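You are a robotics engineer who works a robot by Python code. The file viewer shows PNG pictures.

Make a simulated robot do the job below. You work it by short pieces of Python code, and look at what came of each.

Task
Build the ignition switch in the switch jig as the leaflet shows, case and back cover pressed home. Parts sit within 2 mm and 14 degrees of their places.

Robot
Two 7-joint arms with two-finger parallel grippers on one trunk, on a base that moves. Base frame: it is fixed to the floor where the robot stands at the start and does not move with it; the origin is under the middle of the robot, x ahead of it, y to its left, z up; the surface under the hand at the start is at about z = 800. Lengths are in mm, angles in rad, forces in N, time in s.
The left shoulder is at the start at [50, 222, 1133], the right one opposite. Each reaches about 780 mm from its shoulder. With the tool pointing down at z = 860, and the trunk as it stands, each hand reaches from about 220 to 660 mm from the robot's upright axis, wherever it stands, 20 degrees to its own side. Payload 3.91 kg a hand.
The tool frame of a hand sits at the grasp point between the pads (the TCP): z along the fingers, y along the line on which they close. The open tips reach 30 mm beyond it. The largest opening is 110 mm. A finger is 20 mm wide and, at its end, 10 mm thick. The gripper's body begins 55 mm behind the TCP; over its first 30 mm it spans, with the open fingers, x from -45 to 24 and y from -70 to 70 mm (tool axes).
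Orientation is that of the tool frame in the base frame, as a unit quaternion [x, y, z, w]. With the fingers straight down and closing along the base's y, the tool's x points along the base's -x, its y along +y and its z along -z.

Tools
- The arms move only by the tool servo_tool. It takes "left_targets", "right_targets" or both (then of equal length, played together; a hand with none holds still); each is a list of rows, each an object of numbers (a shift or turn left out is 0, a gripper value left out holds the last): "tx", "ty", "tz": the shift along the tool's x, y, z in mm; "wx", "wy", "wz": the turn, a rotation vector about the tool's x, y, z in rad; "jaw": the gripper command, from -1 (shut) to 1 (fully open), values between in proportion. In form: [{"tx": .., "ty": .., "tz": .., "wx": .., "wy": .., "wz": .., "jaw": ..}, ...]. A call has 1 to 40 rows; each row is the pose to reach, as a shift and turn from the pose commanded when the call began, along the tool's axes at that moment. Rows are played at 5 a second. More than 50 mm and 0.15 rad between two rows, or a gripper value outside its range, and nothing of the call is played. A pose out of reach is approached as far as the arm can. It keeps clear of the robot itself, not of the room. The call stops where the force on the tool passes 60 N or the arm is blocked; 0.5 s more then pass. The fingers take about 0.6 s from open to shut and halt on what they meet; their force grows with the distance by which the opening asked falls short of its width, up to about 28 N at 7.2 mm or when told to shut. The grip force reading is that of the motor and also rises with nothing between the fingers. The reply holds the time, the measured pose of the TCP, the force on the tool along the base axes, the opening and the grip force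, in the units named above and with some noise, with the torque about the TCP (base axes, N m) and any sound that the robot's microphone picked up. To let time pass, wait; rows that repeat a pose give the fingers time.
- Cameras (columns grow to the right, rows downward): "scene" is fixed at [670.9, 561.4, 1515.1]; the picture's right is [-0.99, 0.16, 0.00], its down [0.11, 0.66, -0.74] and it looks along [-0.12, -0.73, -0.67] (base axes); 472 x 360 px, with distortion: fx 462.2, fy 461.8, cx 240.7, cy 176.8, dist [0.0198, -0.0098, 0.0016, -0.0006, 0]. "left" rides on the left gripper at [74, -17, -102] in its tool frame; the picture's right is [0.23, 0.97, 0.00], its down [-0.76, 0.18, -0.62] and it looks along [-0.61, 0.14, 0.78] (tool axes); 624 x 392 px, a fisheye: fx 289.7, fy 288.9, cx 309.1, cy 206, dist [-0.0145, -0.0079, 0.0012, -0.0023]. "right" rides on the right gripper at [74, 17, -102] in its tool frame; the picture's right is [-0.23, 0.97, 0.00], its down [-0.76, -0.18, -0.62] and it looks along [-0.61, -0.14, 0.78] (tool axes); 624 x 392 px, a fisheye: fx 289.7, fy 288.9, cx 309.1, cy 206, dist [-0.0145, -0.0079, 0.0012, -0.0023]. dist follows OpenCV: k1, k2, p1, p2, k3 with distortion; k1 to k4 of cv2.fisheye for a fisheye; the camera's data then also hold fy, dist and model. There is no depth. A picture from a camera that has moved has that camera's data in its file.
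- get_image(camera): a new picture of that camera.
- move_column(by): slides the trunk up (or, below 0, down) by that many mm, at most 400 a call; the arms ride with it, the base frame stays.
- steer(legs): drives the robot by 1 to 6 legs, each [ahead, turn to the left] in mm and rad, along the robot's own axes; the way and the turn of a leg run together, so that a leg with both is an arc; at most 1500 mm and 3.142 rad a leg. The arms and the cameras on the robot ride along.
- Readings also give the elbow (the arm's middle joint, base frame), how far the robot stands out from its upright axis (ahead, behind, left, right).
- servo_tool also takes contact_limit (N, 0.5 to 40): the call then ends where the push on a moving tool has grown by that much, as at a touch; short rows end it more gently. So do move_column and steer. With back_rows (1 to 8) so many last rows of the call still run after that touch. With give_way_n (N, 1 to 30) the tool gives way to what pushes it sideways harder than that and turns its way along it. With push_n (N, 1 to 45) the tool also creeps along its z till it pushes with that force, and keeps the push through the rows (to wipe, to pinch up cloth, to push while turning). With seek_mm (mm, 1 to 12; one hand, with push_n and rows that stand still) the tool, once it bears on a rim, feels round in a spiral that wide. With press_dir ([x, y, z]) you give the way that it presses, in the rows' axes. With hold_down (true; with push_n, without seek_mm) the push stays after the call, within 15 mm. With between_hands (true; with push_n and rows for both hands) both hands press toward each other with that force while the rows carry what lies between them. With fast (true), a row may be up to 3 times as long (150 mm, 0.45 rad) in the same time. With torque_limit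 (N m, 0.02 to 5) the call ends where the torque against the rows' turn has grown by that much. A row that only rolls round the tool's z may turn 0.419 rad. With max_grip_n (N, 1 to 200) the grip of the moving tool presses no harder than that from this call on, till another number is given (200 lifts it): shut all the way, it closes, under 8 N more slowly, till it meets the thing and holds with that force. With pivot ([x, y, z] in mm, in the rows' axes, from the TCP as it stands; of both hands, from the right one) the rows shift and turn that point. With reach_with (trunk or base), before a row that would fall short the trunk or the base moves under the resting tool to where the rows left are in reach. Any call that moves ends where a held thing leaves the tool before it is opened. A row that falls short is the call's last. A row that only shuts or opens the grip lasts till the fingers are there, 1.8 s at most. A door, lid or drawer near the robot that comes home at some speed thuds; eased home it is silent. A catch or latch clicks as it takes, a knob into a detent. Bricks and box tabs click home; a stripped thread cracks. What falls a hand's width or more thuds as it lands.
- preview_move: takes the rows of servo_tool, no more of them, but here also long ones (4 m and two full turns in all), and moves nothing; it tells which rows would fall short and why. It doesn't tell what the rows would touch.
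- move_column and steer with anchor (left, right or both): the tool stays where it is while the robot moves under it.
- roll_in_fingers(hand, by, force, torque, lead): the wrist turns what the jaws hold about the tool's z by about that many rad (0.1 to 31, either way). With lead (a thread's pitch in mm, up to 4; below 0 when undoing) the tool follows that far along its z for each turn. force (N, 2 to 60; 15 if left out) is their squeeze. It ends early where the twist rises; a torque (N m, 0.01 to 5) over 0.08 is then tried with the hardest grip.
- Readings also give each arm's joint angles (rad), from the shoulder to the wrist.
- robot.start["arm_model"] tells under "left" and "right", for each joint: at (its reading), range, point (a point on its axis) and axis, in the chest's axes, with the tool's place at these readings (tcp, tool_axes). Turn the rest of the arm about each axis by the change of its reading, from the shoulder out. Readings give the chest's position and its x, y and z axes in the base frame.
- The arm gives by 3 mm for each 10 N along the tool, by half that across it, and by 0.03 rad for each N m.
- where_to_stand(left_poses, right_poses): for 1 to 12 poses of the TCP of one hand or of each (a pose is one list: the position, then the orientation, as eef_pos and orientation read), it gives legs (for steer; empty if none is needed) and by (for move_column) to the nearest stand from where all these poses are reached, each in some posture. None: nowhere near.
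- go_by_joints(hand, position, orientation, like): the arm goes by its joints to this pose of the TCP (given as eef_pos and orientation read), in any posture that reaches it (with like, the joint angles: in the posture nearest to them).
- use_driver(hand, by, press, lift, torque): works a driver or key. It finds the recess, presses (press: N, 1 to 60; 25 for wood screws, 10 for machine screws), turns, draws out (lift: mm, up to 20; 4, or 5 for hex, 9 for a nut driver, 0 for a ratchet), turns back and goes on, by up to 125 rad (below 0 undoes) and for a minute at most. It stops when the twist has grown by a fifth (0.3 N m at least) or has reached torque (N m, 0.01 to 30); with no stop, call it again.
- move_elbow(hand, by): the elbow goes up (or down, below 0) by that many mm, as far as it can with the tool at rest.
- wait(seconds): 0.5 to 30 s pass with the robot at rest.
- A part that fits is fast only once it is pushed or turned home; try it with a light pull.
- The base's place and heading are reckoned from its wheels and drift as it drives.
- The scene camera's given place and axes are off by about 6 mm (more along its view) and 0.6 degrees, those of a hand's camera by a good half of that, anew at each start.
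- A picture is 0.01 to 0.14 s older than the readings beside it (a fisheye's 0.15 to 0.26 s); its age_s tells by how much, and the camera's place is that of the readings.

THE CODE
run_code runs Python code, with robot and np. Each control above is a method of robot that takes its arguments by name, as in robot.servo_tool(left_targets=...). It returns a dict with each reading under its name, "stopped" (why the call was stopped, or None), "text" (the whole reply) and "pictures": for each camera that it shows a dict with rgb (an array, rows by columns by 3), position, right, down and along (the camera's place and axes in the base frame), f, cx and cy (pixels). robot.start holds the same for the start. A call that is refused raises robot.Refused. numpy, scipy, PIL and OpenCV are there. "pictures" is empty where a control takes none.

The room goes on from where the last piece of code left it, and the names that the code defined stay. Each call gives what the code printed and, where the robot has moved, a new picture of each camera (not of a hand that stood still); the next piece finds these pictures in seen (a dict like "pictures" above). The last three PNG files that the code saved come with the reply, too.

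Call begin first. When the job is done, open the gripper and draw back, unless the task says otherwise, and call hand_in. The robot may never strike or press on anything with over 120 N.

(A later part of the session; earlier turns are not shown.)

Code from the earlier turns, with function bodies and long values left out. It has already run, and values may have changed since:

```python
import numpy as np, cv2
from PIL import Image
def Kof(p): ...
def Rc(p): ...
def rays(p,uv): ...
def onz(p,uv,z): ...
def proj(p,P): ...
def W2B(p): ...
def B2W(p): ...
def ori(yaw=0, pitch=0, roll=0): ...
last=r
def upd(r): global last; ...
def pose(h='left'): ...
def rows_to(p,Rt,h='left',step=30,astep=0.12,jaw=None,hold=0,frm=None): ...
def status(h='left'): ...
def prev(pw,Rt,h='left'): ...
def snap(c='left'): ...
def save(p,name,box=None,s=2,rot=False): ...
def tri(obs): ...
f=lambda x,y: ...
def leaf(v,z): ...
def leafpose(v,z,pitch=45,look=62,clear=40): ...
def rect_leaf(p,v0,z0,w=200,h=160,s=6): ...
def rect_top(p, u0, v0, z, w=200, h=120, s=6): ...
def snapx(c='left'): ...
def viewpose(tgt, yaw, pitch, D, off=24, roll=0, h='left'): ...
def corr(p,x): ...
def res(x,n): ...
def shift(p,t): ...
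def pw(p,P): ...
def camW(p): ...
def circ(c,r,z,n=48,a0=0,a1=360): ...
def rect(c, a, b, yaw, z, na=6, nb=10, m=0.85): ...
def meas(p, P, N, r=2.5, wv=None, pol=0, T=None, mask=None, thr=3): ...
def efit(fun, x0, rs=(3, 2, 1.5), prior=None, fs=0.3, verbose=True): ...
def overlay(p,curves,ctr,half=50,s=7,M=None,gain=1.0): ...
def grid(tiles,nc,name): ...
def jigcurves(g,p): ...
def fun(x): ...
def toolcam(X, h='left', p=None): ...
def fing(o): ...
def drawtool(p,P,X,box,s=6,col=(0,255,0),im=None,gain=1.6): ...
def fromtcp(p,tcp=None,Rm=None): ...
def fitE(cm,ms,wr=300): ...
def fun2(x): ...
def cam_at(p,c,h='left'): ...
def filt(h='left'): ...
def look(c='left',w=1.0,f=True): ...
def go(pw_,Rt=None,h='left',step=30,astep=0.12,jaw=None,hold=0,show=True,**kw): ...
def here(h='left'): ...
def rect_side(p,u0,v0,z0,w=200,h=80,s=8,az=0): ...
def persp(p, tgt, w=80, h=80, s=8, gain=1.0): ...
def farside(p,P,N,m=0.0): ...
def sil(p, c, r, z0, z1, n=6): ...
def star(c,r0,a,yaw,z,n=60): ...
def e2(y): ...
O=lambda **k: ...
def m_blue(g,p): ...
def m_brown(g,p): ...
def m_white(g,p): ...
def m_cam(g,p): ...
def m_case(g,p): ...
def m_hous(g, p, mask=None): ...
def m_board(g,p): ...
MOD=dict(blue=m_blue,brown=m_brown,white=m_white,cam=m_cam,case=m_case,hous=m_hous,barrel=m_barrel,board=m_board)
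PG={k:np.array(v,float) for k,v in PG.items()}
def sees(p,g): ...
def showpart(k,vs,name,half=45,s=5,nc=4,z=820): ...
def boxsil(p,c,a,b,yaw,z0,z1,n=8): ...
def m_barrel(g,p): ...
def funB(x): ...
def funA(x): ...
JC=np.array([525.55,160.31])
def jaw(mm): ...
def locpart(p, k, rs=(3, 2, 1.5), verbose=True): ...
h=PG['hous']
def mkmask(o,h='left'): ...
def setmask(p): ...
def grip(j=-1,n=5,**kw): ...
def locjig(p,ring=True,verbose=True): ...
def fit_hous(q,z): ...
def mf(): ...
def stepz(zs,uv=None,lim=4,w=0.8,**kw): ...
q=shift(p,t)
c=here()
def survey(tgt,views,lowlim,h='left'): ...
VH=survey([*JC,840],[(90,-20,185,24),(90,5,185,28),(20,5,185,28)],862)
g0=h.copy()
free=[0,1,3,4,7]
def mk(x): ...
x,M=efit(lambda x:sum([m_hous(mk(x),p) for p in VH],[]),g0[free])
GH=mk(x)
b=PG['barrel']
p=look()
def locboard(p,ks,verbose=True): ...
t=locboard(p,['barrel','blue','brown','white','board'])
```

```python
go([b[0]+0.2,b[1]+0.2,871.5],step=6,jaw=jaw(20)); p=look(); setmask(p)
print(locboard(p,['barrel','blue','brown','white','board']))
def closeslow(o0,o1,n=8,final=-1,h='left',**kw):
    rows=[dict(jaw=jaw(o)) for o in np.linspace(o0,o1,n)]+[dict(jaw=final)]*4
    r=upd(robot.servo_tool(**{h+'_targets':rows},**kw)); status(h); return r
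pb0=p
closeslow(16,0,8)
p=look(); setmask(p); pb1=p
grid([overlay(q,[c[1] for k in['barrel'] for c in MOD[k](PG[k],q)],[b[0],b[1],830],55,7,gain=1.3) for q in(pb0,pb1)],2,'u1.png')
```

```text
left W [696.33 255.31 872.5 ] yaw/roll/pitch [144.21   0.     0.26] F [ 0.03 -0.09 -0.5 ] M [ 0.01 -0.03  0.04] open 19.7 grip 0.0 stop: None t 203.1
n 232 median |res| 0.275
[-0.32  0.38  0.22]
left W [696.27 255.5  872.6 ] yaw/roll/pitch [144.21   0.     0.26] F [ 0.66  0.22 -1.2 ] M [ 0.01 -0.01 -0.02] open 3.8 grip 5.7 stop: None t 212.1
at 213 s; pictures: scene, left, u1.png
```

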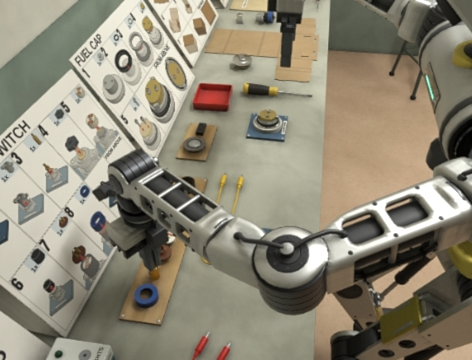

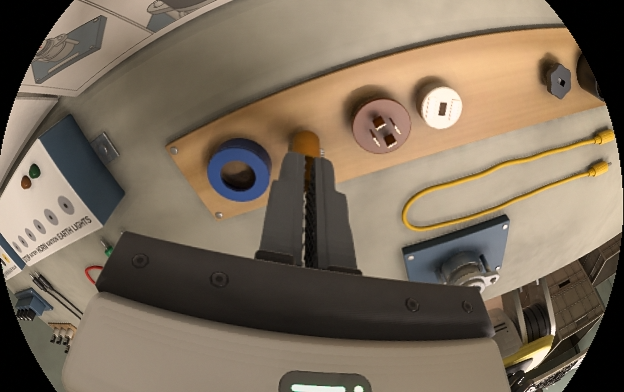

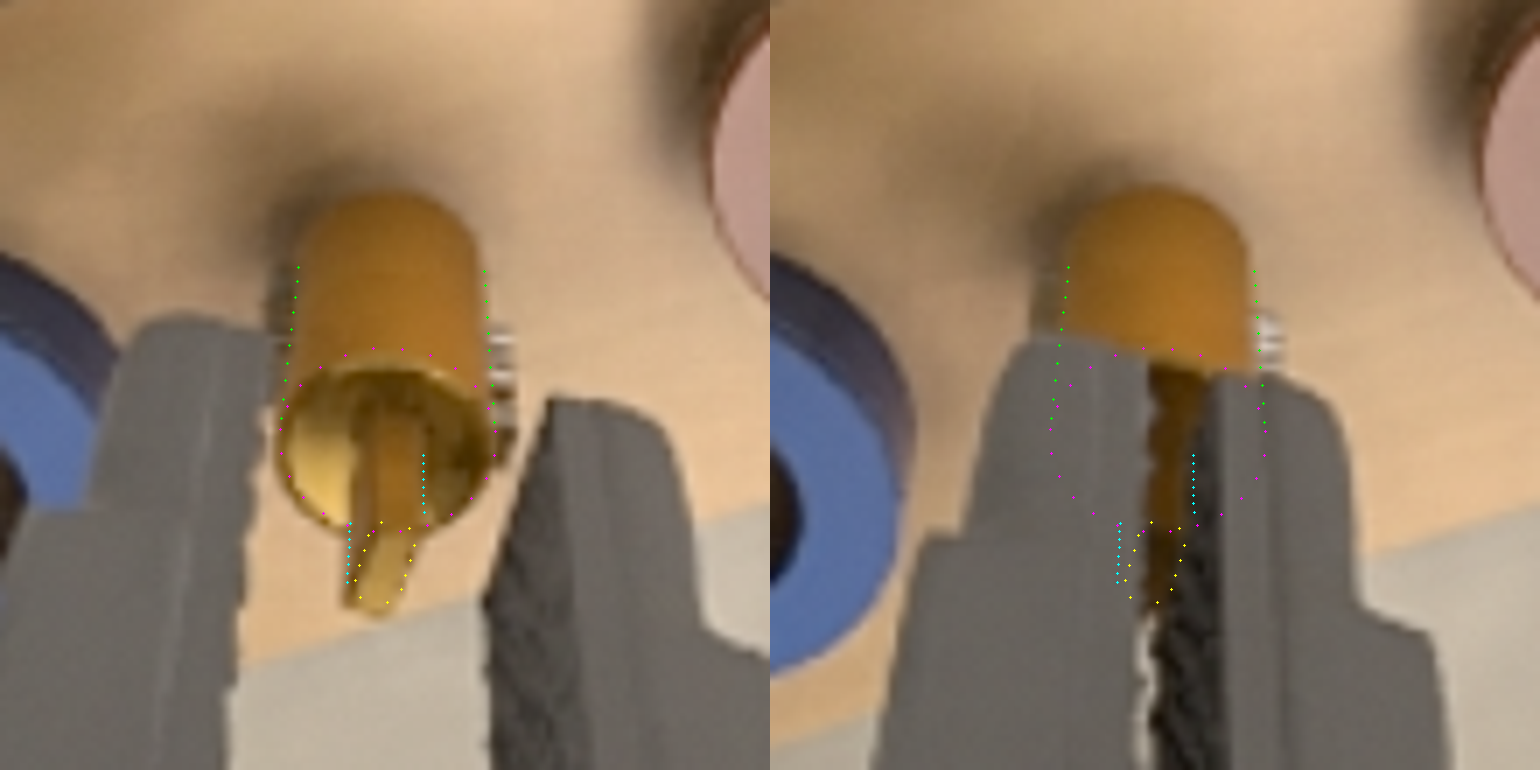

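```python
status()
r=upd(robot.servo_tool(left_targets=[dict(jaw=-1)]*4,max_grip_n=200)); status()
upd(robot.wait(seconds=1)); status()
```

```text
left W [696.27 255.5  872.6 ] yaw/roll/pitch [144.21   0.     0.26] F [-0.19  0.25 -0.4 ] M [0.02 0.02 0.01] open 3.8 grip 5.6 stop: None t 213.1
left W [696.27 255.5  872.6 ] yaw/roll/pitch [144.21   0.     0.26] F [-0.98 -0.22 -0.2 ] M [ 0.01 -0.04  0.  ] open 3.8 grip 5.6 stop: None t 214.0
left W [696.27 255.5  872.6 ] yaw/roll/pitch [144.21   0.     0.26] F [ 0.13  0.25 -0.4 ] M [ 0.02 -0.    0.  ] open 3.8 grip 5.3 stop: None t 215.0
at 215 s; pictures: scene
```

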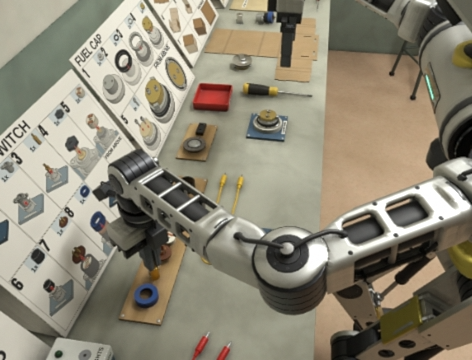

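```python
r=upd(robot.servo_tool(left_targets=[dict(jaw=jaw(10))]*3)); status()
r=upd(robot.servo_tool(left_targets=[dict(jaw=-1)]*5)); status()
p=look(); setmask(p); pb2=p; status()
grid([overlay(q,[c[1] for k in['barrel'] for c in MOD[k](PG[k],q)],[b[0],b[1],830],55,7,gain=1.3) for q in(pb0,pb2)],2,'u1.png')
```

```text
left W [696.27 255.5  872.7 ] yaw/roll/pitch [144.21   0.     0.26] F [ 0.32  0.32 -0.1 ] M [-0.01 -0.    0.02] open 9.3 grip 0.0 stop: None t 216.0
left W [696.27 255.5  872.6 ] yaw/roll/pitch [144.21   0.     0.26] F [-0.35 -0.85 -0.5 ] M [ 0.01 -0.02 -0.01] open 2.7 grip 28.6 stop: None t 217.4
left W [696.27 255.5  872.6 ] yaw/roll/pitch [144.21   0.     0.26] F [-0.13  0.38 -0.5 ] M [0.   0.02 0.  ] open 2.7 grip 28.3 stop: None t 218.4
at 218 s; pictures: scene, u1.png
```

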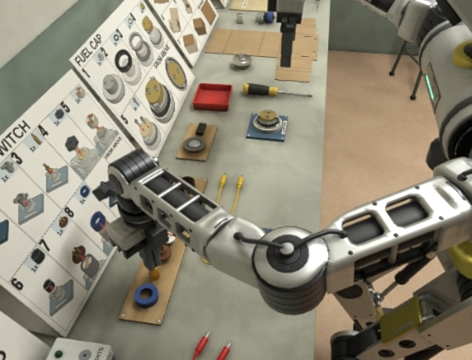

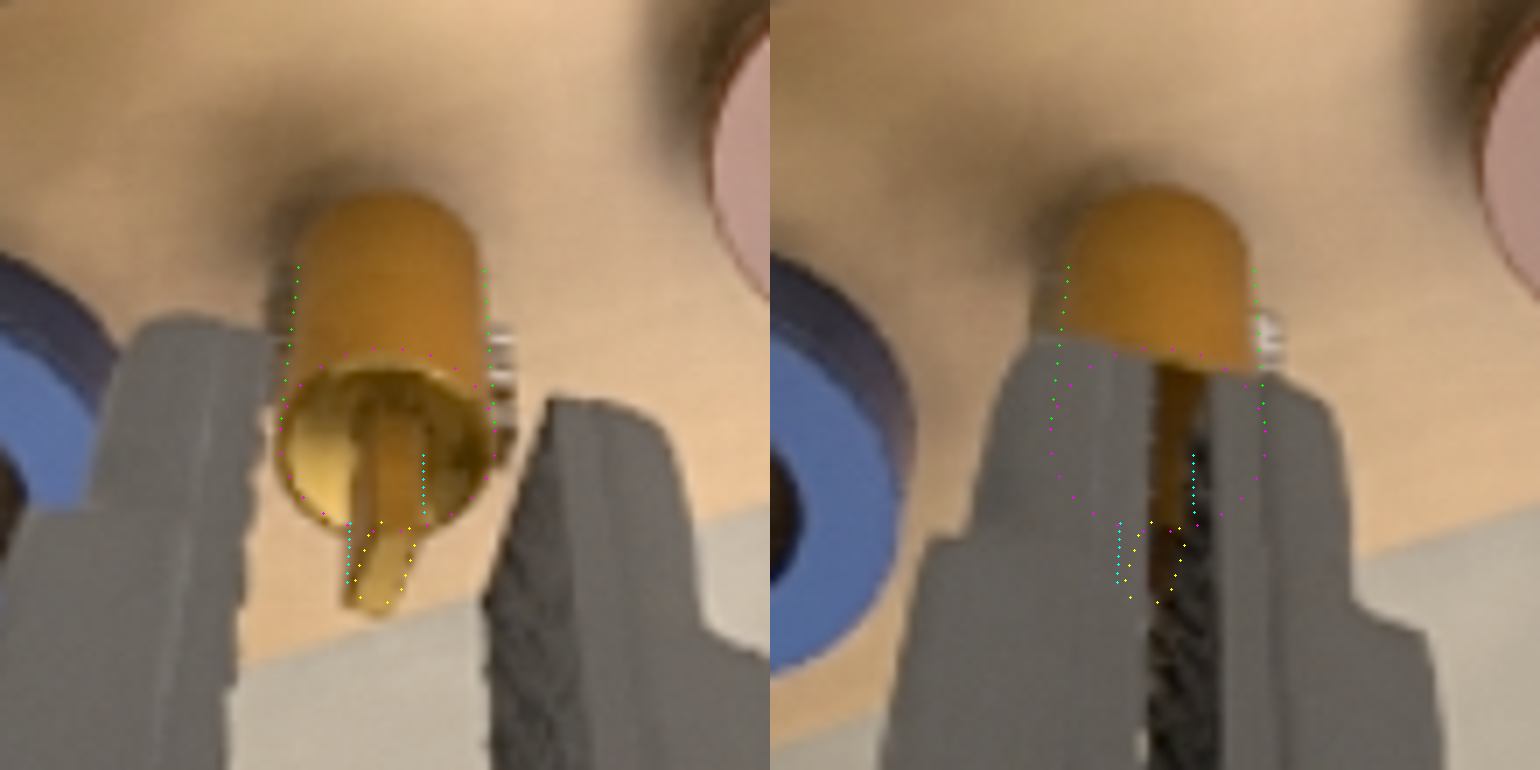

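```python
def m_foot(g,p,r=8.49,top=14):
    P,N=circ(g[:2],r,g[2],36); L=[(p,P,N,O(vis=~farside(p,P,N,15)))]
    P,N,T=sil(p,g[:2],r,g[2]+1,g[2]+6,4); L.append((p,P,N,O(T=T)))
    return L
setmask(pb0); t=locboard(pb0,['blue','brown','white','board']); q0=shift(pb0,-t)
xb,_=efit(lambda g:m_barrel(np.r_[g,b[2:]],q0),b[:2]); print('barrel before',xb,t)
xf0,_=efit(lambda g:m_foot(np.r_[g,805.3],q0),b[:2]); print('foot before',xf0)
setmask(pb2); q2=shift(pb2,-t)
xf2,_=efit(lambda g:m_foot(np.r_[g,805.3],q2),b[:2]); print('foot after',xf2)
def intool(p,P,t=np.zeros(3)): c=p['cmd']; return c[1].inv().apply(W2B(np.array(P,float)-t)-c[0])
footT=intool(pb2,[*xf2,805.3],-t); print('foot in tool',footT,'before',intool(pb0,[*xf0,805.3],-t),intool(pb0,[*xb,805.3],-t))
c=here(); go([c[0],c[1],885],step=5); go([c[0],c[1],945],step=20)
go([GH[0],GH[1],945],ori(GH[4],0),step=25,astep=0.1)
go([GH[0],GH[1],917],step=8)
p=look(); setmask(p); t=locjig(p,False); q=shift(p,t); print('shift',t)
def fromtool(p,PT,t=np.zeros(3)): c=p['cmd']; return B2W(c[0]+c[1].apply(PT))+t
f=fromtool(p,footT,t); print('foot predicted',f)
xf,_=efit(lambda g:m_foot(np.r_[g,f[2]],q),f[:2]); print('foot seen',xf)
Image.fromarray(overlay(q,[c[1] for c in m_foot(np.r_[xf,f[2]],q)+m_hous(GH,q)],[*JC,845],70,7,gain=1.3)).save('u1.png')
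```

```text
n 196 median |res| 0.251
n 38 median |res| 0.36
barrel before [696.05 255.17] [-0.26  0.44  0.24]
n 22 median |res| 0.077
foot before [696.57 254.93]
n 22 median |res| 0.115
foot after [697.01 255.01]
foot in tool [-0.31 -0.05 66.  ] before [-0.63  0.27 66.  ] [-1.19  0.38 66.01]
left W [697.31 255.22 884.3 ] yaw/roll/pitch [144.21   0.     0.26] F [ 0.03 -0.41  0.  ] M [-0.01 -0.04 -0.01] open 2.7 grip 27.9 stop: None t 219.4
left W [697.53 254.24 944.7 ] yaw/roll/pitch [144.21   0.     0.26] F [ 0.38 -0.5  -1.2 ] M [0.   0.02 0.02] open 2.7 grip 28.2 stop: None t 220.6
left W [525.81 161.34 944.8 ] yaw/roll/pitch [89.4   0.04 -0.25] F [-0.89  0.12 -0.8 ] M [-0.03  0.01  0.01] open 2.7 grip 28.3 stop: None t 223.1
left W [525.88 159.25 917.6 ] yaw/roll/pitch [89.56  0.13 -0.19] F [-0.66  0.09  0.1 ] M [-0.01 -0.    0.01] open 2.7 grip 27.9 stop: None t 224.4
n 59 median |res| 0.091
shift [-0.42 -0.31 -0.62]
foot predicted [525.34 159.98 850.41]
n 23 median |res| 0.182
foot seen [525.41 159.77]
at 225 s; pictures: scene, left, u1.png
```

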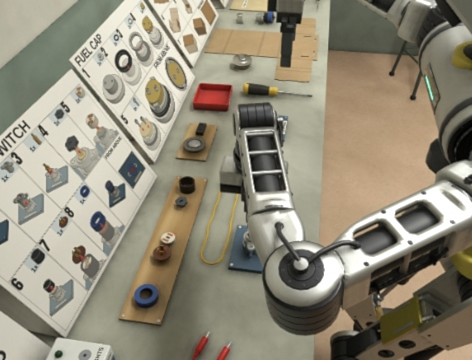

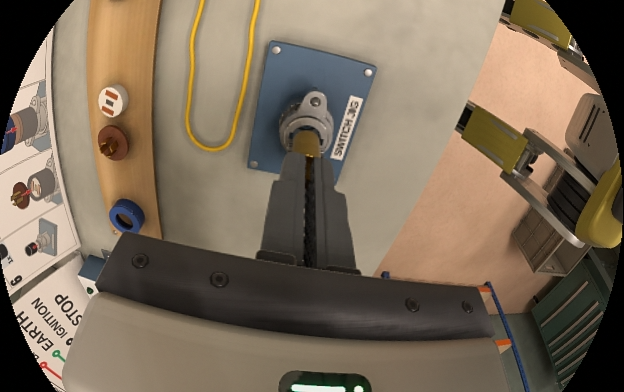

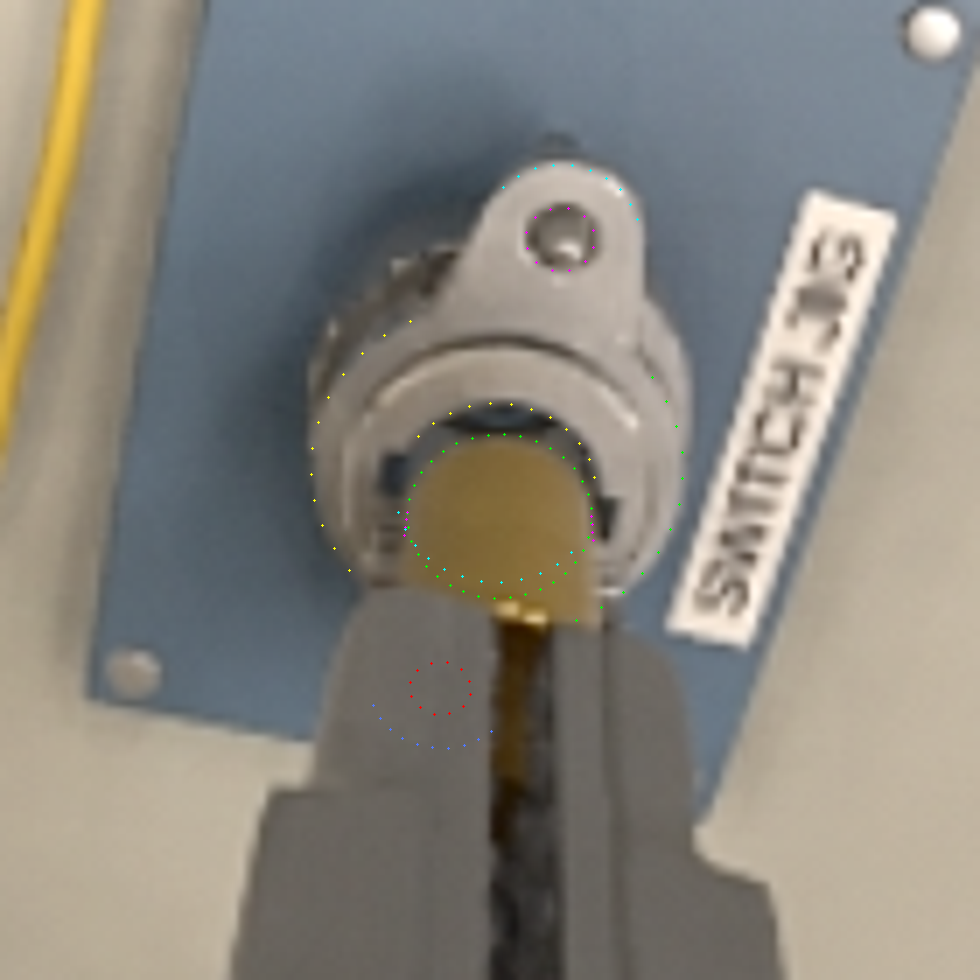

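```python
c=here(); uv=[c[0]+0.3,c[1]+0.25]
stepz([913,911,909,906,903,899,894,889,884,881,879.5,878.5,877.5,876.5],uv=uv,lim=3.5)
p=look(f=False); setmask(p); print(locjig(p,False)); save(p,'u1.png',(230,70,390,230),6)
```

```text
z 913 meas [525.78 159.54 913.  ] F [ 0.1  -0.06 -0.48] M [ 0.   -0.04 -0.05] open 2.7 None
z 911 meas [524.86 159.76 910.  ] F [-0.18  0.21 -0.29] M [ 0.01 -0.03  0.02] open 2.7 None
z 909 meas [524.99 160.64 908.9 ] F [ 0.25  0.3  -0.77] M [-0.01 -0.01 -0.02] open 2.7 None
z 906 meas [525.28 158.84 904.5 ] F [ 0.09  0.2  -0.69] M [-0.02 -0.04  0.  ] open 2.7 None
z 903 meas [526.92 160.24 901.5 ] F [ 0.28  0.38 -0.74] M [-0.    0.03  0.01] open 2.7 None
z 899 meas [526.92 159.61 899.1 ] F [ 0.01 -0.06 -0.6 ] M [-0.01  0.01 -0.01] open 2.7 None
z 894 meas [525.37 160.45 892.9 ] F [ 0.02 -0.24 -0.38] M [-0.    0.01 -0.03] open 2.7 None
z 889 meas [526.67 159.73 888.2 ] F [-0.07  0.24 -0.71] M [ 0.01 -0.02  0.02] open 2.7 None
z 884 meas [525.87 160.84 884.6 ] F [-0.38  0.08 -0.75] M [ 0.06 -0.01  0.02] open 2.7 None
z 881 meas [525.78 158.91 881.5 ] F [-0.16  0.21 -0.73] M [-0.01  0.01  0.03] open 2.7 None
z 879.5 meas [526.09 161.44 878.7 ] F [ 0.11 -0.21 -0.41] M [-0.    0.01 -0.01] open 2.7 None
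z 878.5 meas [526.28 160.87 878.7 ] F [ 0.29 -0.07 -0.26] M [0.03 0.02 0.02] open 2.7 None
z 877.5 meas [526.32 160.77 878.6 ] F [ 0.2  -0.32  2.23] M [ 0.03  0.01 -0.02] open 2.7 None
z 876.5 meas [526.32 160.77 878.5 ] F [0.33 0.26 2.29] M [ 0.03 -0.03 -0.01] open 2.7 None
n 52 median |res| 0.088
[-0.17 -0.29  1.38]
at 249 s; pictures: scene, left, u1.png
```

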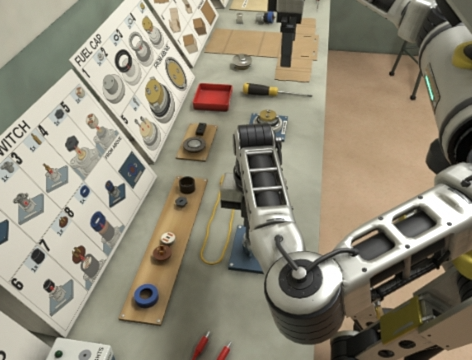

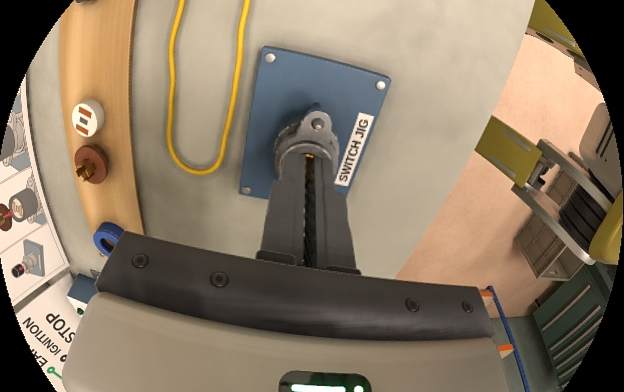

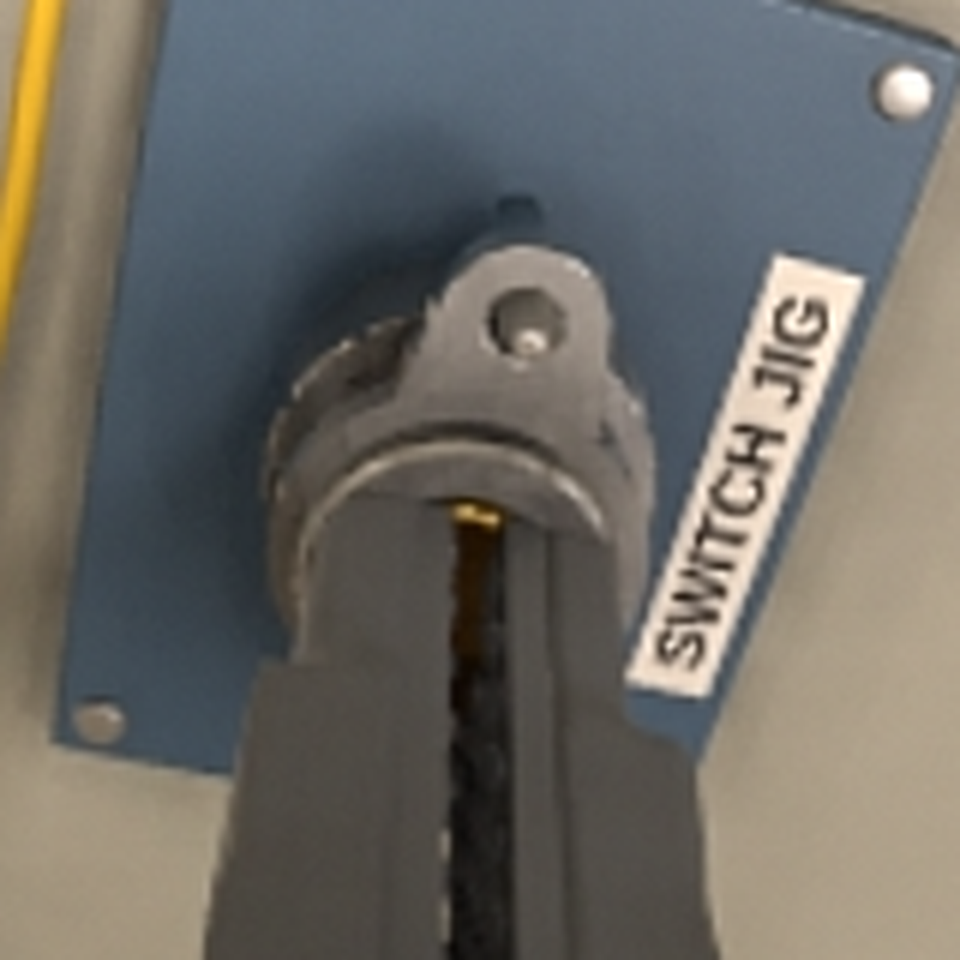

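```python
stepz([875.6],lim=8)
c=here(); go([c[0],c[1],877.3]); go(here(),jaw=jaw(24),hold=4)
go([c[0],c[1],915],step=8); go(here(),jaw=1,hold=2)
VK=survey([*JC,850],[(90,-22,180,24),(90,12,185,30),(150,12,185,30),(45,12,185,30),(0,12,185,30),(0,-22,180,24)],876)
g0=b.copy(); g0[:2]=GH[:2]; g0[4]=89.7; g0[3]+=7; g0[7]+=7
grid([overlay(p,[c[1] for c in m_barrel(g0,p)[1:]+m_hous(GH,p)[:2]],[*JC,850],40,7,gain=1.2) for p in VK],3,'u1.png')
```

```text
z 875.6 meas [526.32 160.77 878.5 ] F [-0.12 -0.01  4.83] M [0.03 0.01 0.02] open 2.7 None
left W [526.32 160.77 878.5 ] yaw/roll/pitch [89.56  0.07 -0.09] F [ 0.45 -1.01  3.1 ] M [-0.   -0.02 -0.03] open 2.7 grip 27.8 stop: None t 250.3
left W [526.26 159.38 875.6 ] yaw/roll/pitch [89.56  0.07 -0.09] F [-0.03 -0.22  0.1 ] M [-0.03 -0.01  0.  ] open 24.0 grip 0.1 stop: None t 251.7
left W [525.37 160.14 914.9 ] yaw/roll/pitch [89.56  0.07 -0.09] F [-0.1   0.28  0.6 ] M [ 0.01 -0.03  0.  ] open 24.0 grip 0.1 stop: None t 253.1
left W [525.46 160.17 914.9 ] yaw/roll/pitch [89.56  0.07 -0.09] F [ 1.17 -0.03  0.2 ] M [-0.01  0.03  0.03] open 110.1 grip 0.1 stop: None t 254.5
view 90 -22 shift [ 0.64  0.74 -0.06]
view 90 12 shift [-0.21 -0.8  -0.16]
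view 150 12 shift [-0.08  0.2  -0.11]
view 45 12 shift [-0.38 -0.11  0.47]
view 0 12 shift [-0.45  0.34 -0.15]
view 0 -22 shift [ 0.27 -0.2  -0.8 ]
at 273 s; pictures: scene, left, u1.png
```

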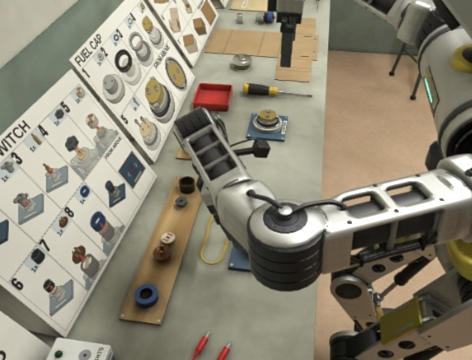

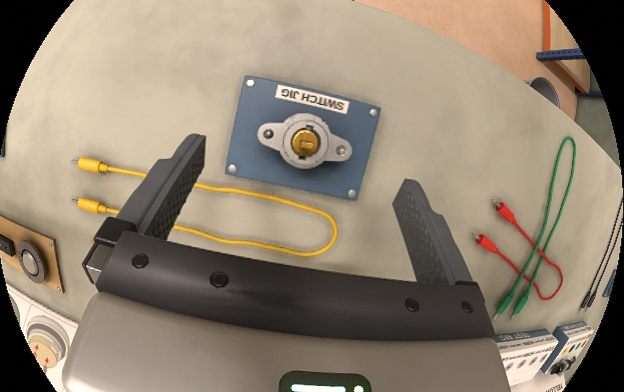

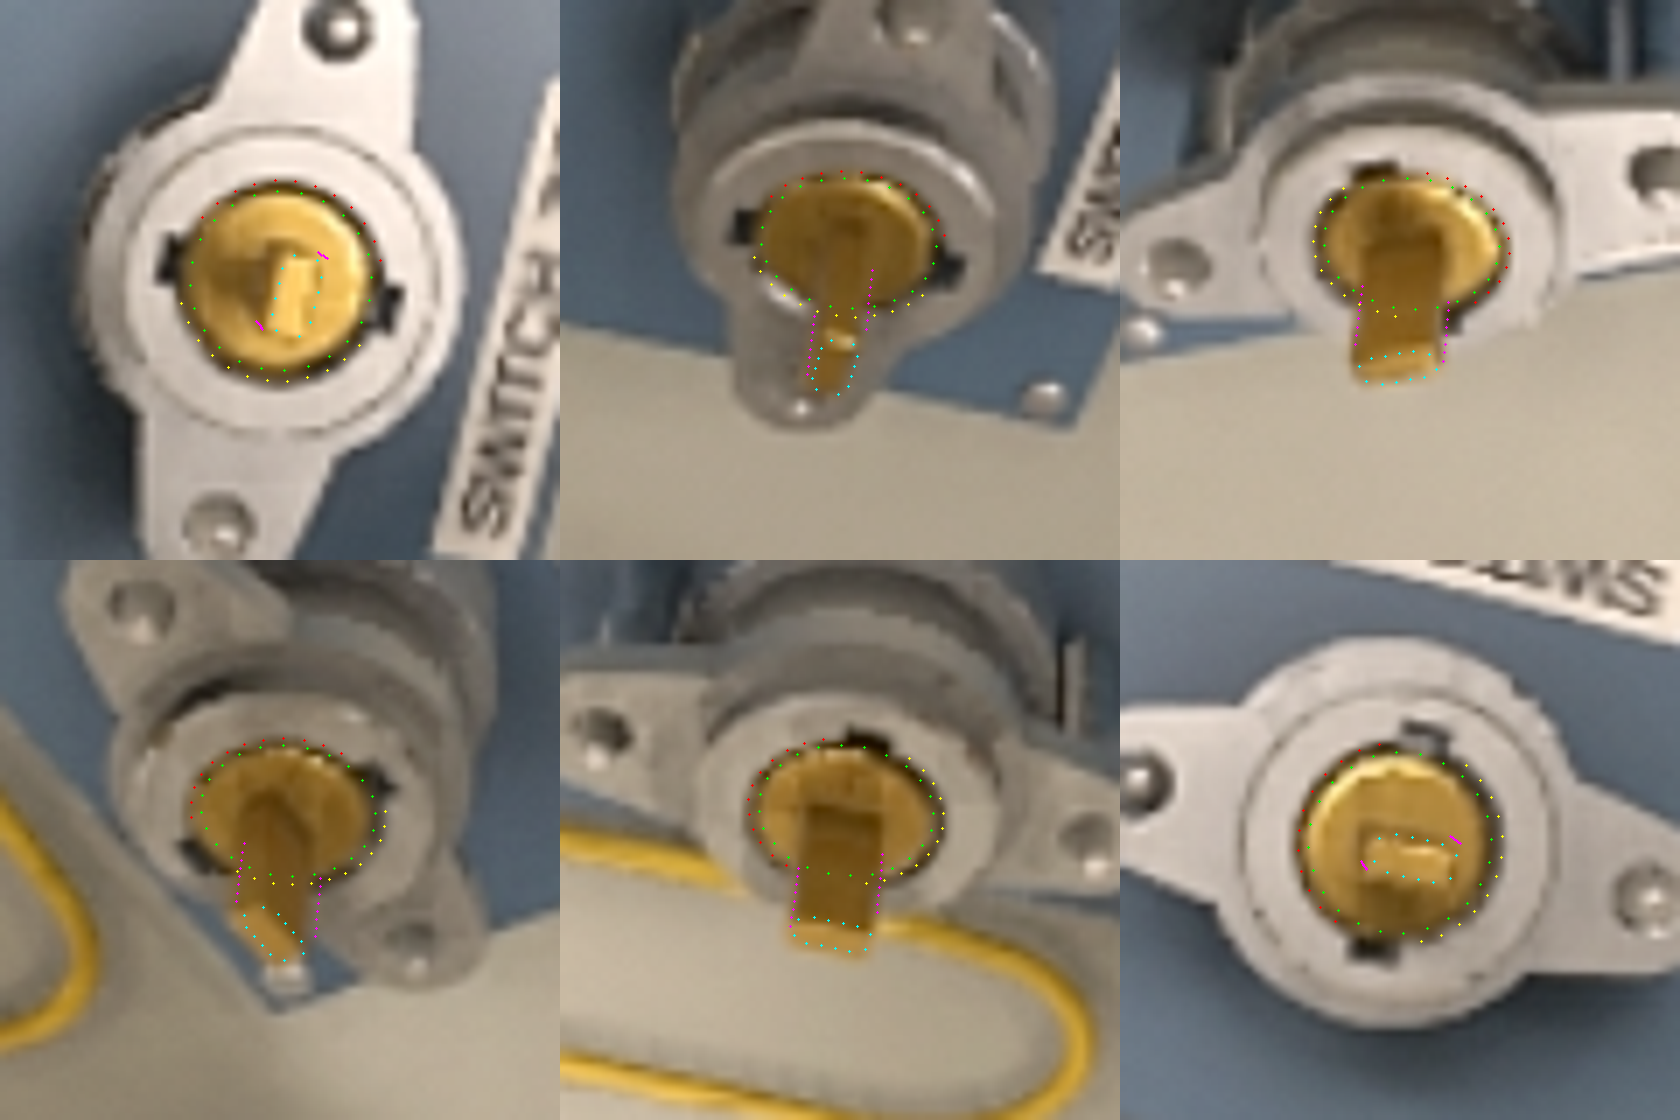

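```python
def m_blade(g,p):
    L=[]; low=np.linalg.norm(camW(p)[:2]-g[:2])>80
    P,N=circ(g[:2],g[2],g[3],32); L.append((p,P,N,O(wv=[1,0,-1],pol=-1,vis=np.full(32,not low))))
    P,N,T=boxsil(p,g[:2],g[5],g[6],g[4],g[3]+10,g[7]-1.5); L.append((p,P,N,O(T=T,wv=[1,0,-1],pol=-1,vis=np.full(16,low))))
    P,N=rect(g[:2],g[5]-0.2,g[6]-0.2,g[4],g[7],5,3,0.6); L.append((p,P,N,O(wv=[1,0,-1],pol=-1,vis=farside(p,P,N,0)&low)))
    return L
GB,M=efit(lambda g:sum([m_blade(g,p) for p in VK],[]),g0,rs=(2,1.5),prior=lambda g:(g-g0)*[.1,.1,.1,2,.3,.1,.1,.1]); print(GB)
cm=PG['cam']
go([580,130,935],ori(30,0),show=False)
go([cm[0],cm[1],925],ori(cm[4],0),jaw=jaw(42)); p=look(); print(last['left_joint angles'])
go([cm[0],cm[1],868],step=10); p=look(); setmask(p)
print(locpart(p,'cam')); t=locboard(p,['cam','case','white','board']); print(t)
Image.fromarray(overlay(shift(p,-t),[c[1] for k in['cam','case'] for c in MOD[k](PG[k],p)],[cm[0],cm[1],818],90,5)).save('u1.png')
```

```text
n 165 median |res| 0.208
[526.25 159.83   8.45 844.64  89.84   3.67   1.79 862.02]
left W [695.12  63.8  924.8 ] yaw/roll/pitch [59.33 -0.07 -0.15] F [ 0.25 -0.44 -0.2 ] M [ 0.    0.02 -0.02] open 41.9 grip 0.1 stop: None t 275.8
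[1.592, 0.059, -1.648, 0.902, -1.504, 1.524, -1.262]
left W [695.15  63.07 869.5 ] yaw/roll/pitch [59.37 -0.07 -0.15] F [ 0.38 -0.19 -0.3 ] M [ 0.02 -0.03  0.03] open 41.9 grip 0.1 stop: None t 278.3
n 53 median |res| 0.147
[-0.05 -0.15  0.12]
n 157 median |res| 0.138
[-0.23 -0.31  0.42]
at 279 s; pictures: scene, left, u1.png
```

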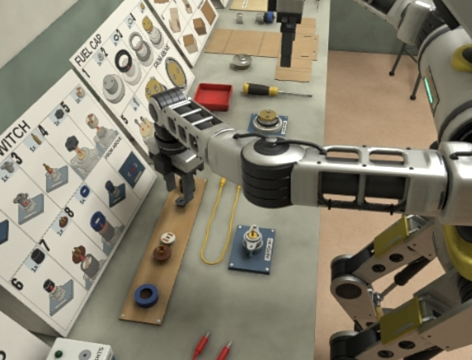

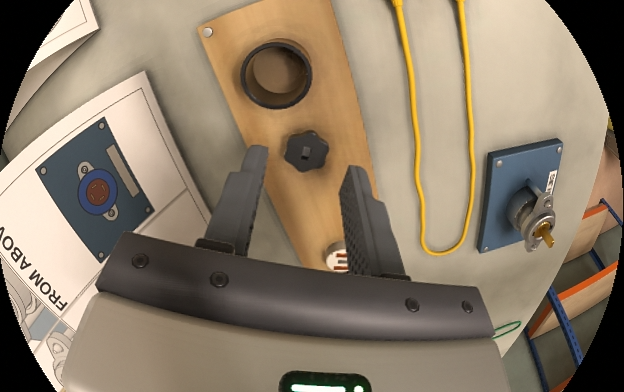

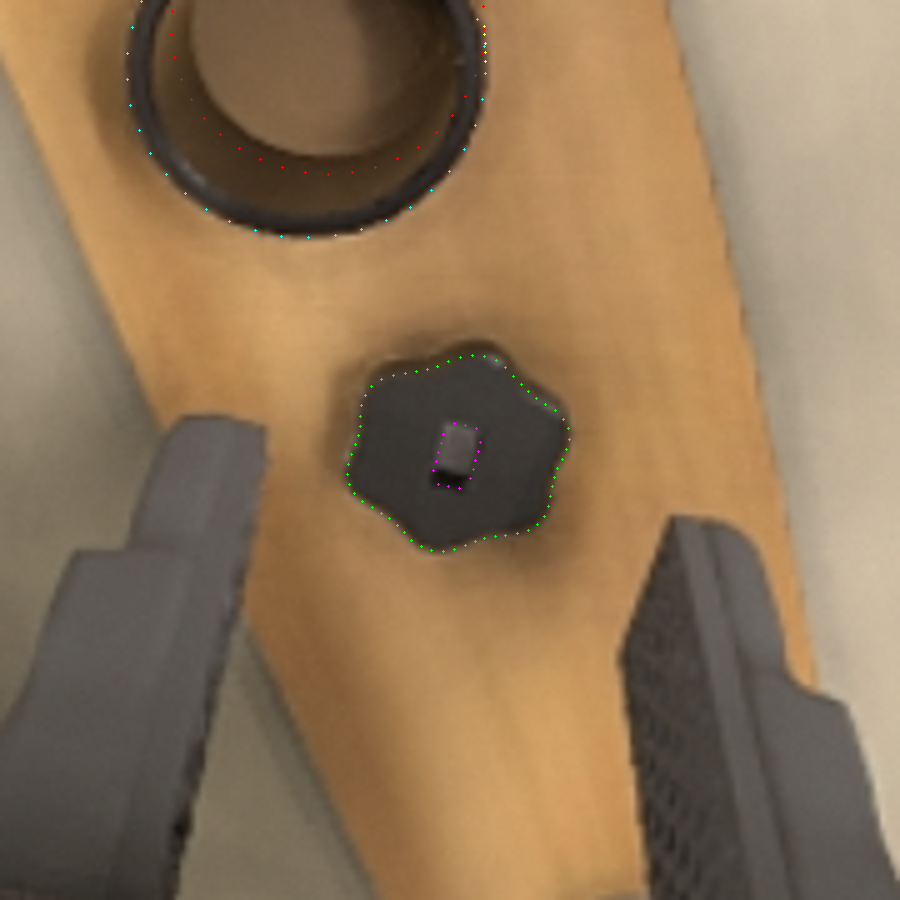

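```python
go([cm[0]-0.1,cm[1]-0.2,841.3],step=5,jaw=jaw(34)); p=look(); setmask(p); pc0=p
print(mf(),locpart(p,'cam'),locboard(p,['case','board']))
r=upd(robot.servo_tool(left_targets=[dict(jaw=-1)]*6,max_grip_n=28)); status()
p=look(); setmask(p); pc1=p; status(); print(mf())
t=locpart(p,'cam'); print(t)
grid([overlay(q,[c[1] for k in['cam'] for c in MOD[k](PG[k],q)],[cm[0],cm[1],818],45,8,gain=1.5) for q in(pc0,pc1)],2,'u1.png')
```

```text
left W [694.27  62.88 841.1 ] yaw/roll/pitch [59.22  0.04 -0.11] F [ 0.47  0.79 -0.3 ] M [ 0.   -0.01  0.04] open 33.9 grip 0.1 stop: None t 280.9
n 50 median |res| 0.123
n 73 median |res| 0.086
[-0.06  0.03 -0.29] [-0.09 -0.07  0.04] [-0.27 -0.31  0.41]
left W [694.49  63.16 841.4 ] yaw/roll/pitch [59.22  0.04 -0.11] F [1.04 0.35 0.3 ] M [ 0.    0.   -0.03] open 25.9 grip 27.3 stop: None t 283.4
left W [694.49  63.16 841.4 ] yaw/roll/pitch [59.22  0.04 -0.11] F [-0.92  0.22 -1.  ] M [ 0.01 -0.02  0.  ] open 25.9 grip 28.4 stop: None t 284.4
[ 0.03  0.05 -0.32]
n 39 median |res| 0.115
[ 0.27  0.04 -0.15]
at 284 s; pictures: scene, left, u1.png
```

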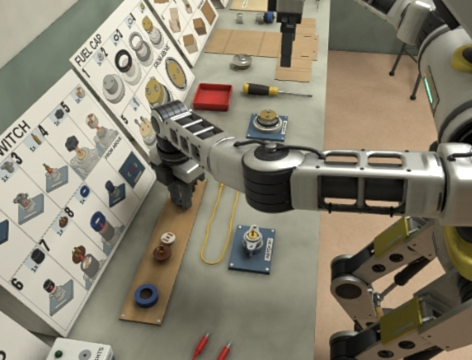

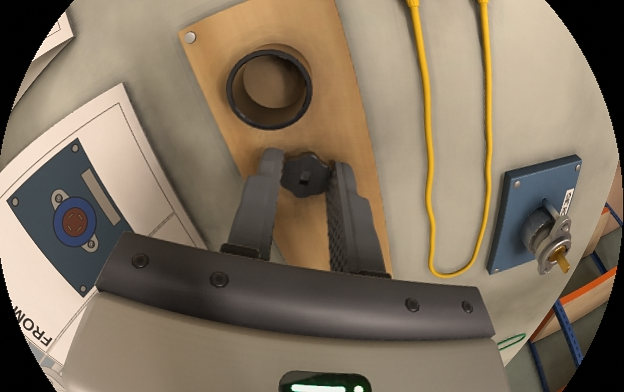

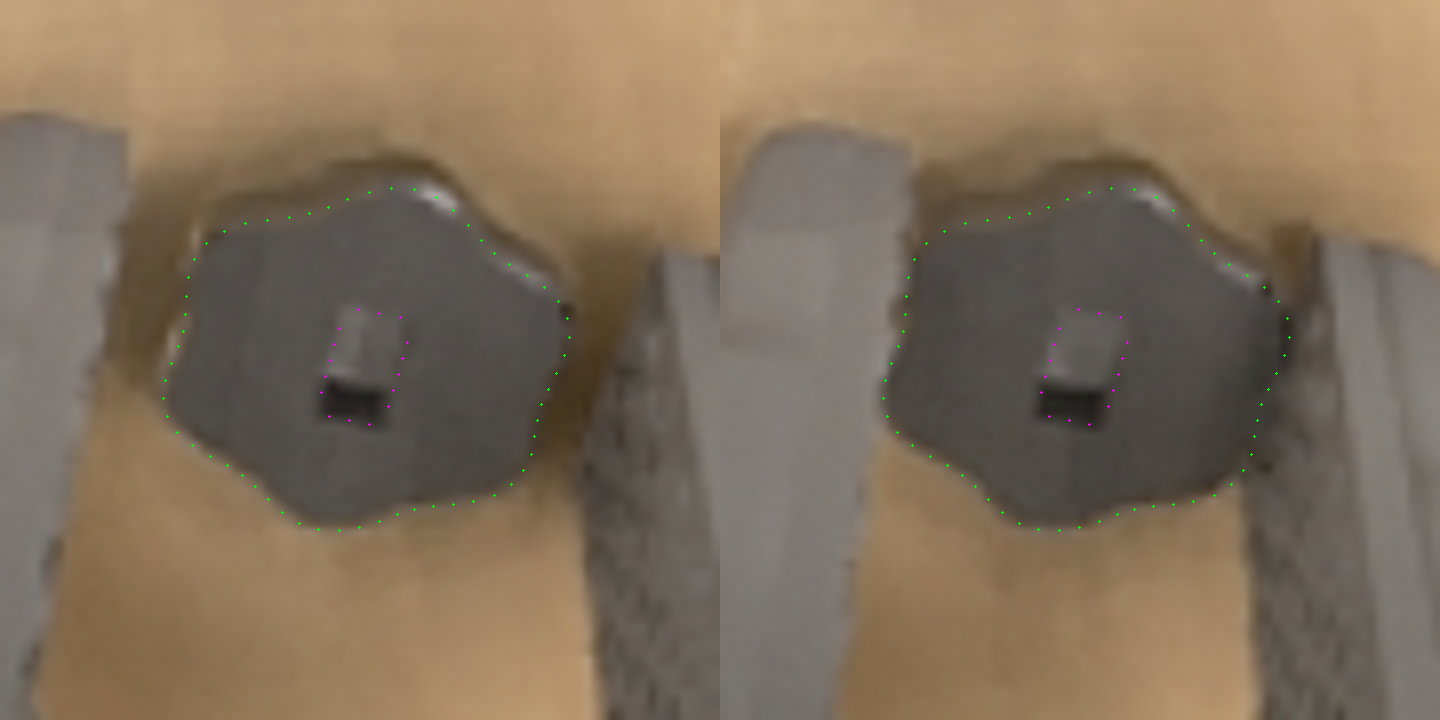

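```python
def fitpart(k,q,g,free,w):
    g=np.array(g,float); x0=g[free].copy()
    def mk(x):
        gg=g.copy(); gg[free]=x; return gg
    x,M=efit(lambda x:MOD[k](mk(x),q),x0,rs=(2.5,1.5,1.2),prior=lambda x:(x-x0)*np.array(w))
    return mk(x)
g=fitpart('cam',pc1,cm,[0,1,3,4],[.05,.05,1,.05]); print(g)
camT=intool(pc1,[g[0],g[1],g[3]]); print(camT)
c=here(); go([c[0],c[1],850],step=4); go([c[0],c[1],925],step=20)
go([GB[0],GB[1],925],ori(GB[4],0),step=25,astep=0.1)
go([GB[0],GB[1],895],step=6)
def inhand(k,PT,yaw,free=[0,1,3,4],w=[.05,.05,1.5,.05],f=True):
    p=look(f=f); setmask(p); t=locjig(p,False); q=shift(p,t)
    P=fromtool(p,PT,t); g=PG[k].copy(); g[:2]=P[:2]; g[3]=P[2]
    if yaw is not None: g[4]=yaw
    g2=fitpart(k,q,g,free,w); print('shift',t,'pred',P,'seen',g2[free],'F',mf())
    return q,g2,t
def m_cam(g,p):
    L=[]; P,N=star(g[:2],g[2],g[5],g[4],g[3]); L.append((p,P,N,O(wv=[1,0,0],pol=1,vis=farside(p,P,N,5))))
    P,N=rect(g[:2],g[6],g[7],g[4],g[3],5,3,0.6); L.append((p,P,N,O()))
    return L
MOD['cam']=m_cam
q,g,t=inhand('cam',camT,GB[4])
Image.fromarray(overlay(q,[c[1] for c in m_cam(g,q)+m_blade(GB,q)],[*JC,862],60,8,gain=1.5)).save('u1.png')
```

```text
n 39 median |res| 0.093
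[695.41  63.08  12.81 818.06  60.18  -0.82   4.27   2.27]
[-0.36 -0.26 23.25]
left W [695.12  63.48 849.4 ] yaw/roll/pitch [59.33 -0.07 -0.15] F [ 1.39 -0.06  0.  ] M [ 0.02 -0.02 -0.02] open 25.9 grip 28.3 stop: None t 285.5
left W [694.58  63.83 924.9 ] yaw/roll/pitch [59.12  0.   -0.  ] F [-0.35  0.09 -0.6 ] M [-0.01 -0.   -0.01] open 25.9 grip 28.1 stop: None t 286.7
left W [525.06 159.5  926.1 ] yaw/roll/pitch [90.23  0.   -0.  ] F [ 0.76  0.26 -1.1 ] M [-0.02  0.05  0.01] open 25.9 grip 28.4 stop: None t 288.8
left W [526.07 159.63 893.8 ] yaw/roll/pitch [90.07  0.   -0.  ] F [0.63 0.   0.2 ] M [ 0.   -0.04  0.  ] open 25.9 grip 27.7 stop: None t 290.3
n 51 median |res| 0.105
n 38 median |res| 0.186
shift [-0.82 -0.04 -0.49] pred [525.67 160.12 871.22] seen [525.63 160.14 871.18  91.12] F [ 0.19  0.15 -0.17]
at 291 s; pictures: scene, left, u1.png
```

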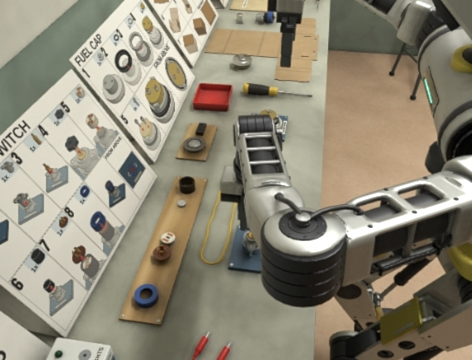

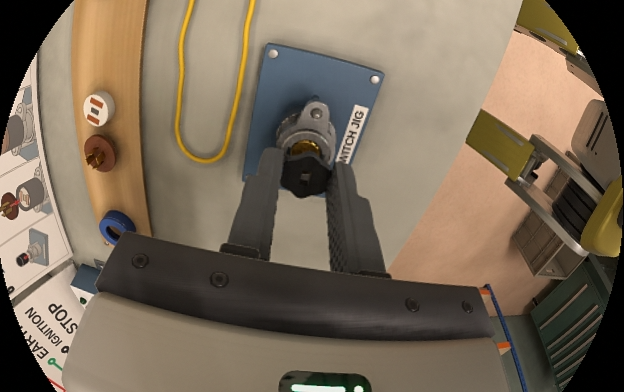

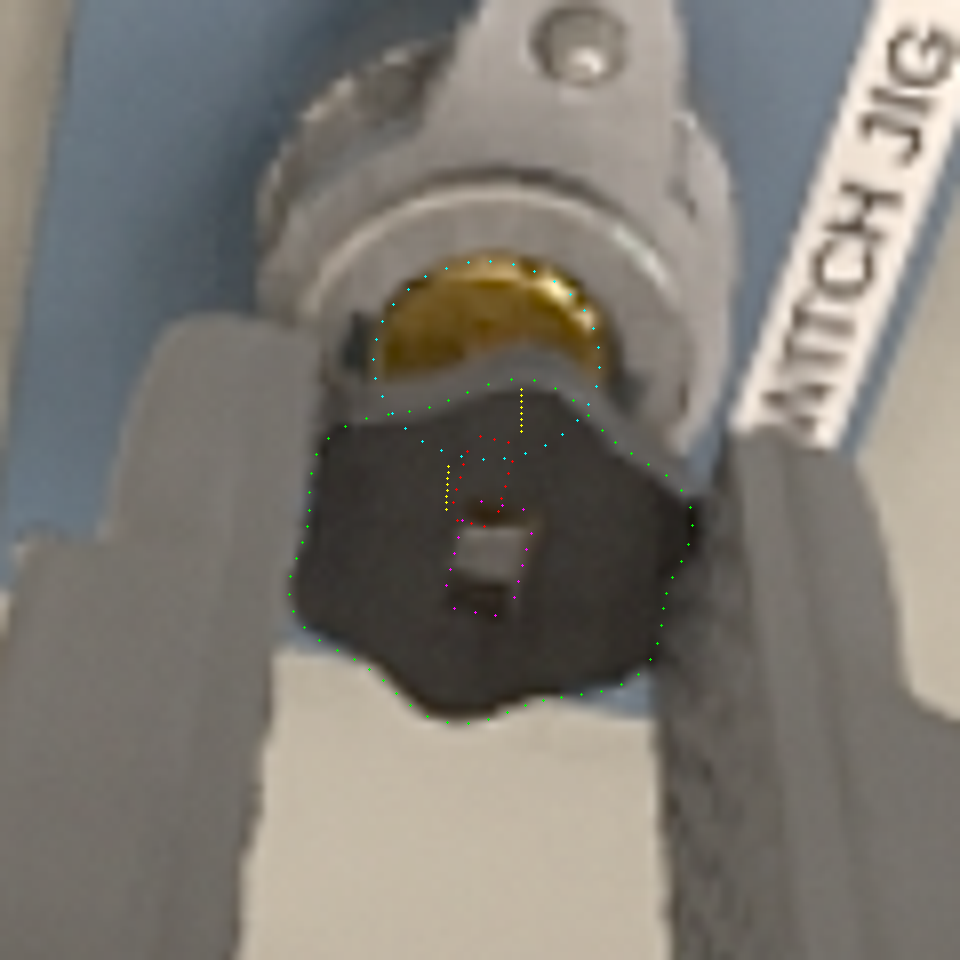

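```python
c=here(); go([c[0]+0.6,c[1]-0.3,892],ori(GB[4]-1.0,0),step=2)
q,g,t=inhand('cam',camT,GB[4],f=False)
print('err',g[:2]-GB[:2])
Image.fromarray(overlay(q,[c[1] for c in m_cam(g,q)+m_blade(GB,q)],[*JC,862],45,10,gain=1.8)).save('u1.png')
```

```text
left W [526.26 159.07 890.6 ] yaw/roll/pitch [88.83  0.19  0.13] F [ 0.22 -0.03 -0.2 ] M [0.06 0.   0.01] open 25.9 grip 28.3 stop: None t 292.0
n 49 median |res| 0.097
n 39 median |res| 0.207
shift [-0.62  0.5  -0.18] pred [526.48 160.36 868.58] seen [526.39 160.38 868.57  89.22] F [ 0.19  0.1  -0.38]
err [0.15 0.55]
at 293 s; pictures: scene, u1.png
```

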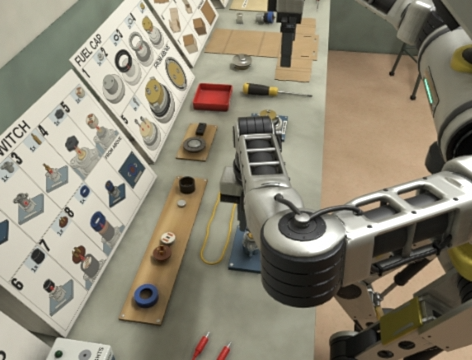

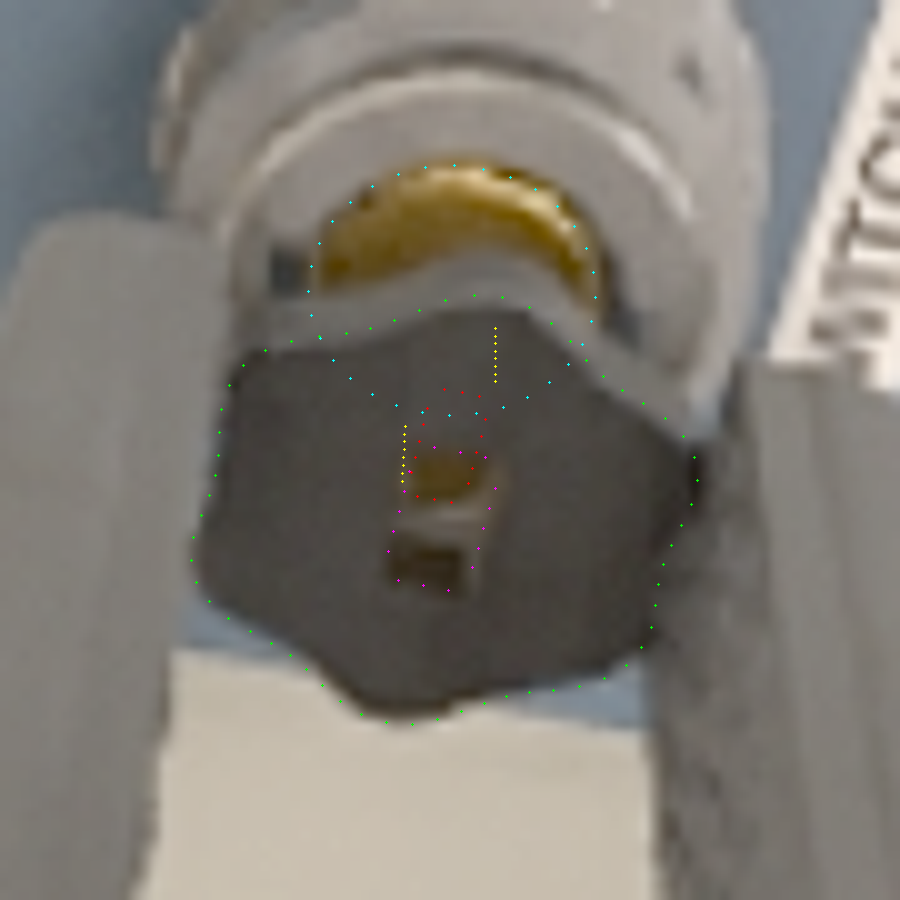

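```python
c=here(); uv=[c[0]-0.1,c[1]-0.4]
stepz([891,890,889,888],uv=uv,lim=2.5)
q,g,t=inhand('cam',camT,GB[4],f=False); print('err',g[:2]-GB[:2])
Image.fromarray(overlay(q,[c[1] for c in m_cam(g,q)+m_blade(GB,q)],[*JC,862],45,10,gain=1.8)).save('u1.png')
```

```text
z 891 meas [526.45 159.13 891.  ] F [-0.13 -0.35 -0.19] M [-0.   -0.02  0.01] open 25.9 None
z 890 meas [528.25 158.79 889.9 ] F [ 0.05  0.25 -0.01] M [-0.02 -0.02 -0.01] open 25.9 None
z 889 meas [526.83 158.31 888.6 ] F [-0.11 -0.03 -0.4 ] M [-0.01  0.03 -0.02] open 25.9 None
z 888 meas [527.43 158.09 888.1 ] F [-0.08  0.34  0.83] M [ 0.02 -0.03  0.  ] open 25.9 None
n 49 median |res| 0.113
n 41 median |res| 0.287
shift [-0.5   0.11 -0.22] pred [526.5  159.58 864.53] seen [526.52 159.58 864.52  89.93] F [-0.25  0.52  0.58]
err [ 0.27 -0.25]
at 299 s; pictures: scene, left, u1.png
```

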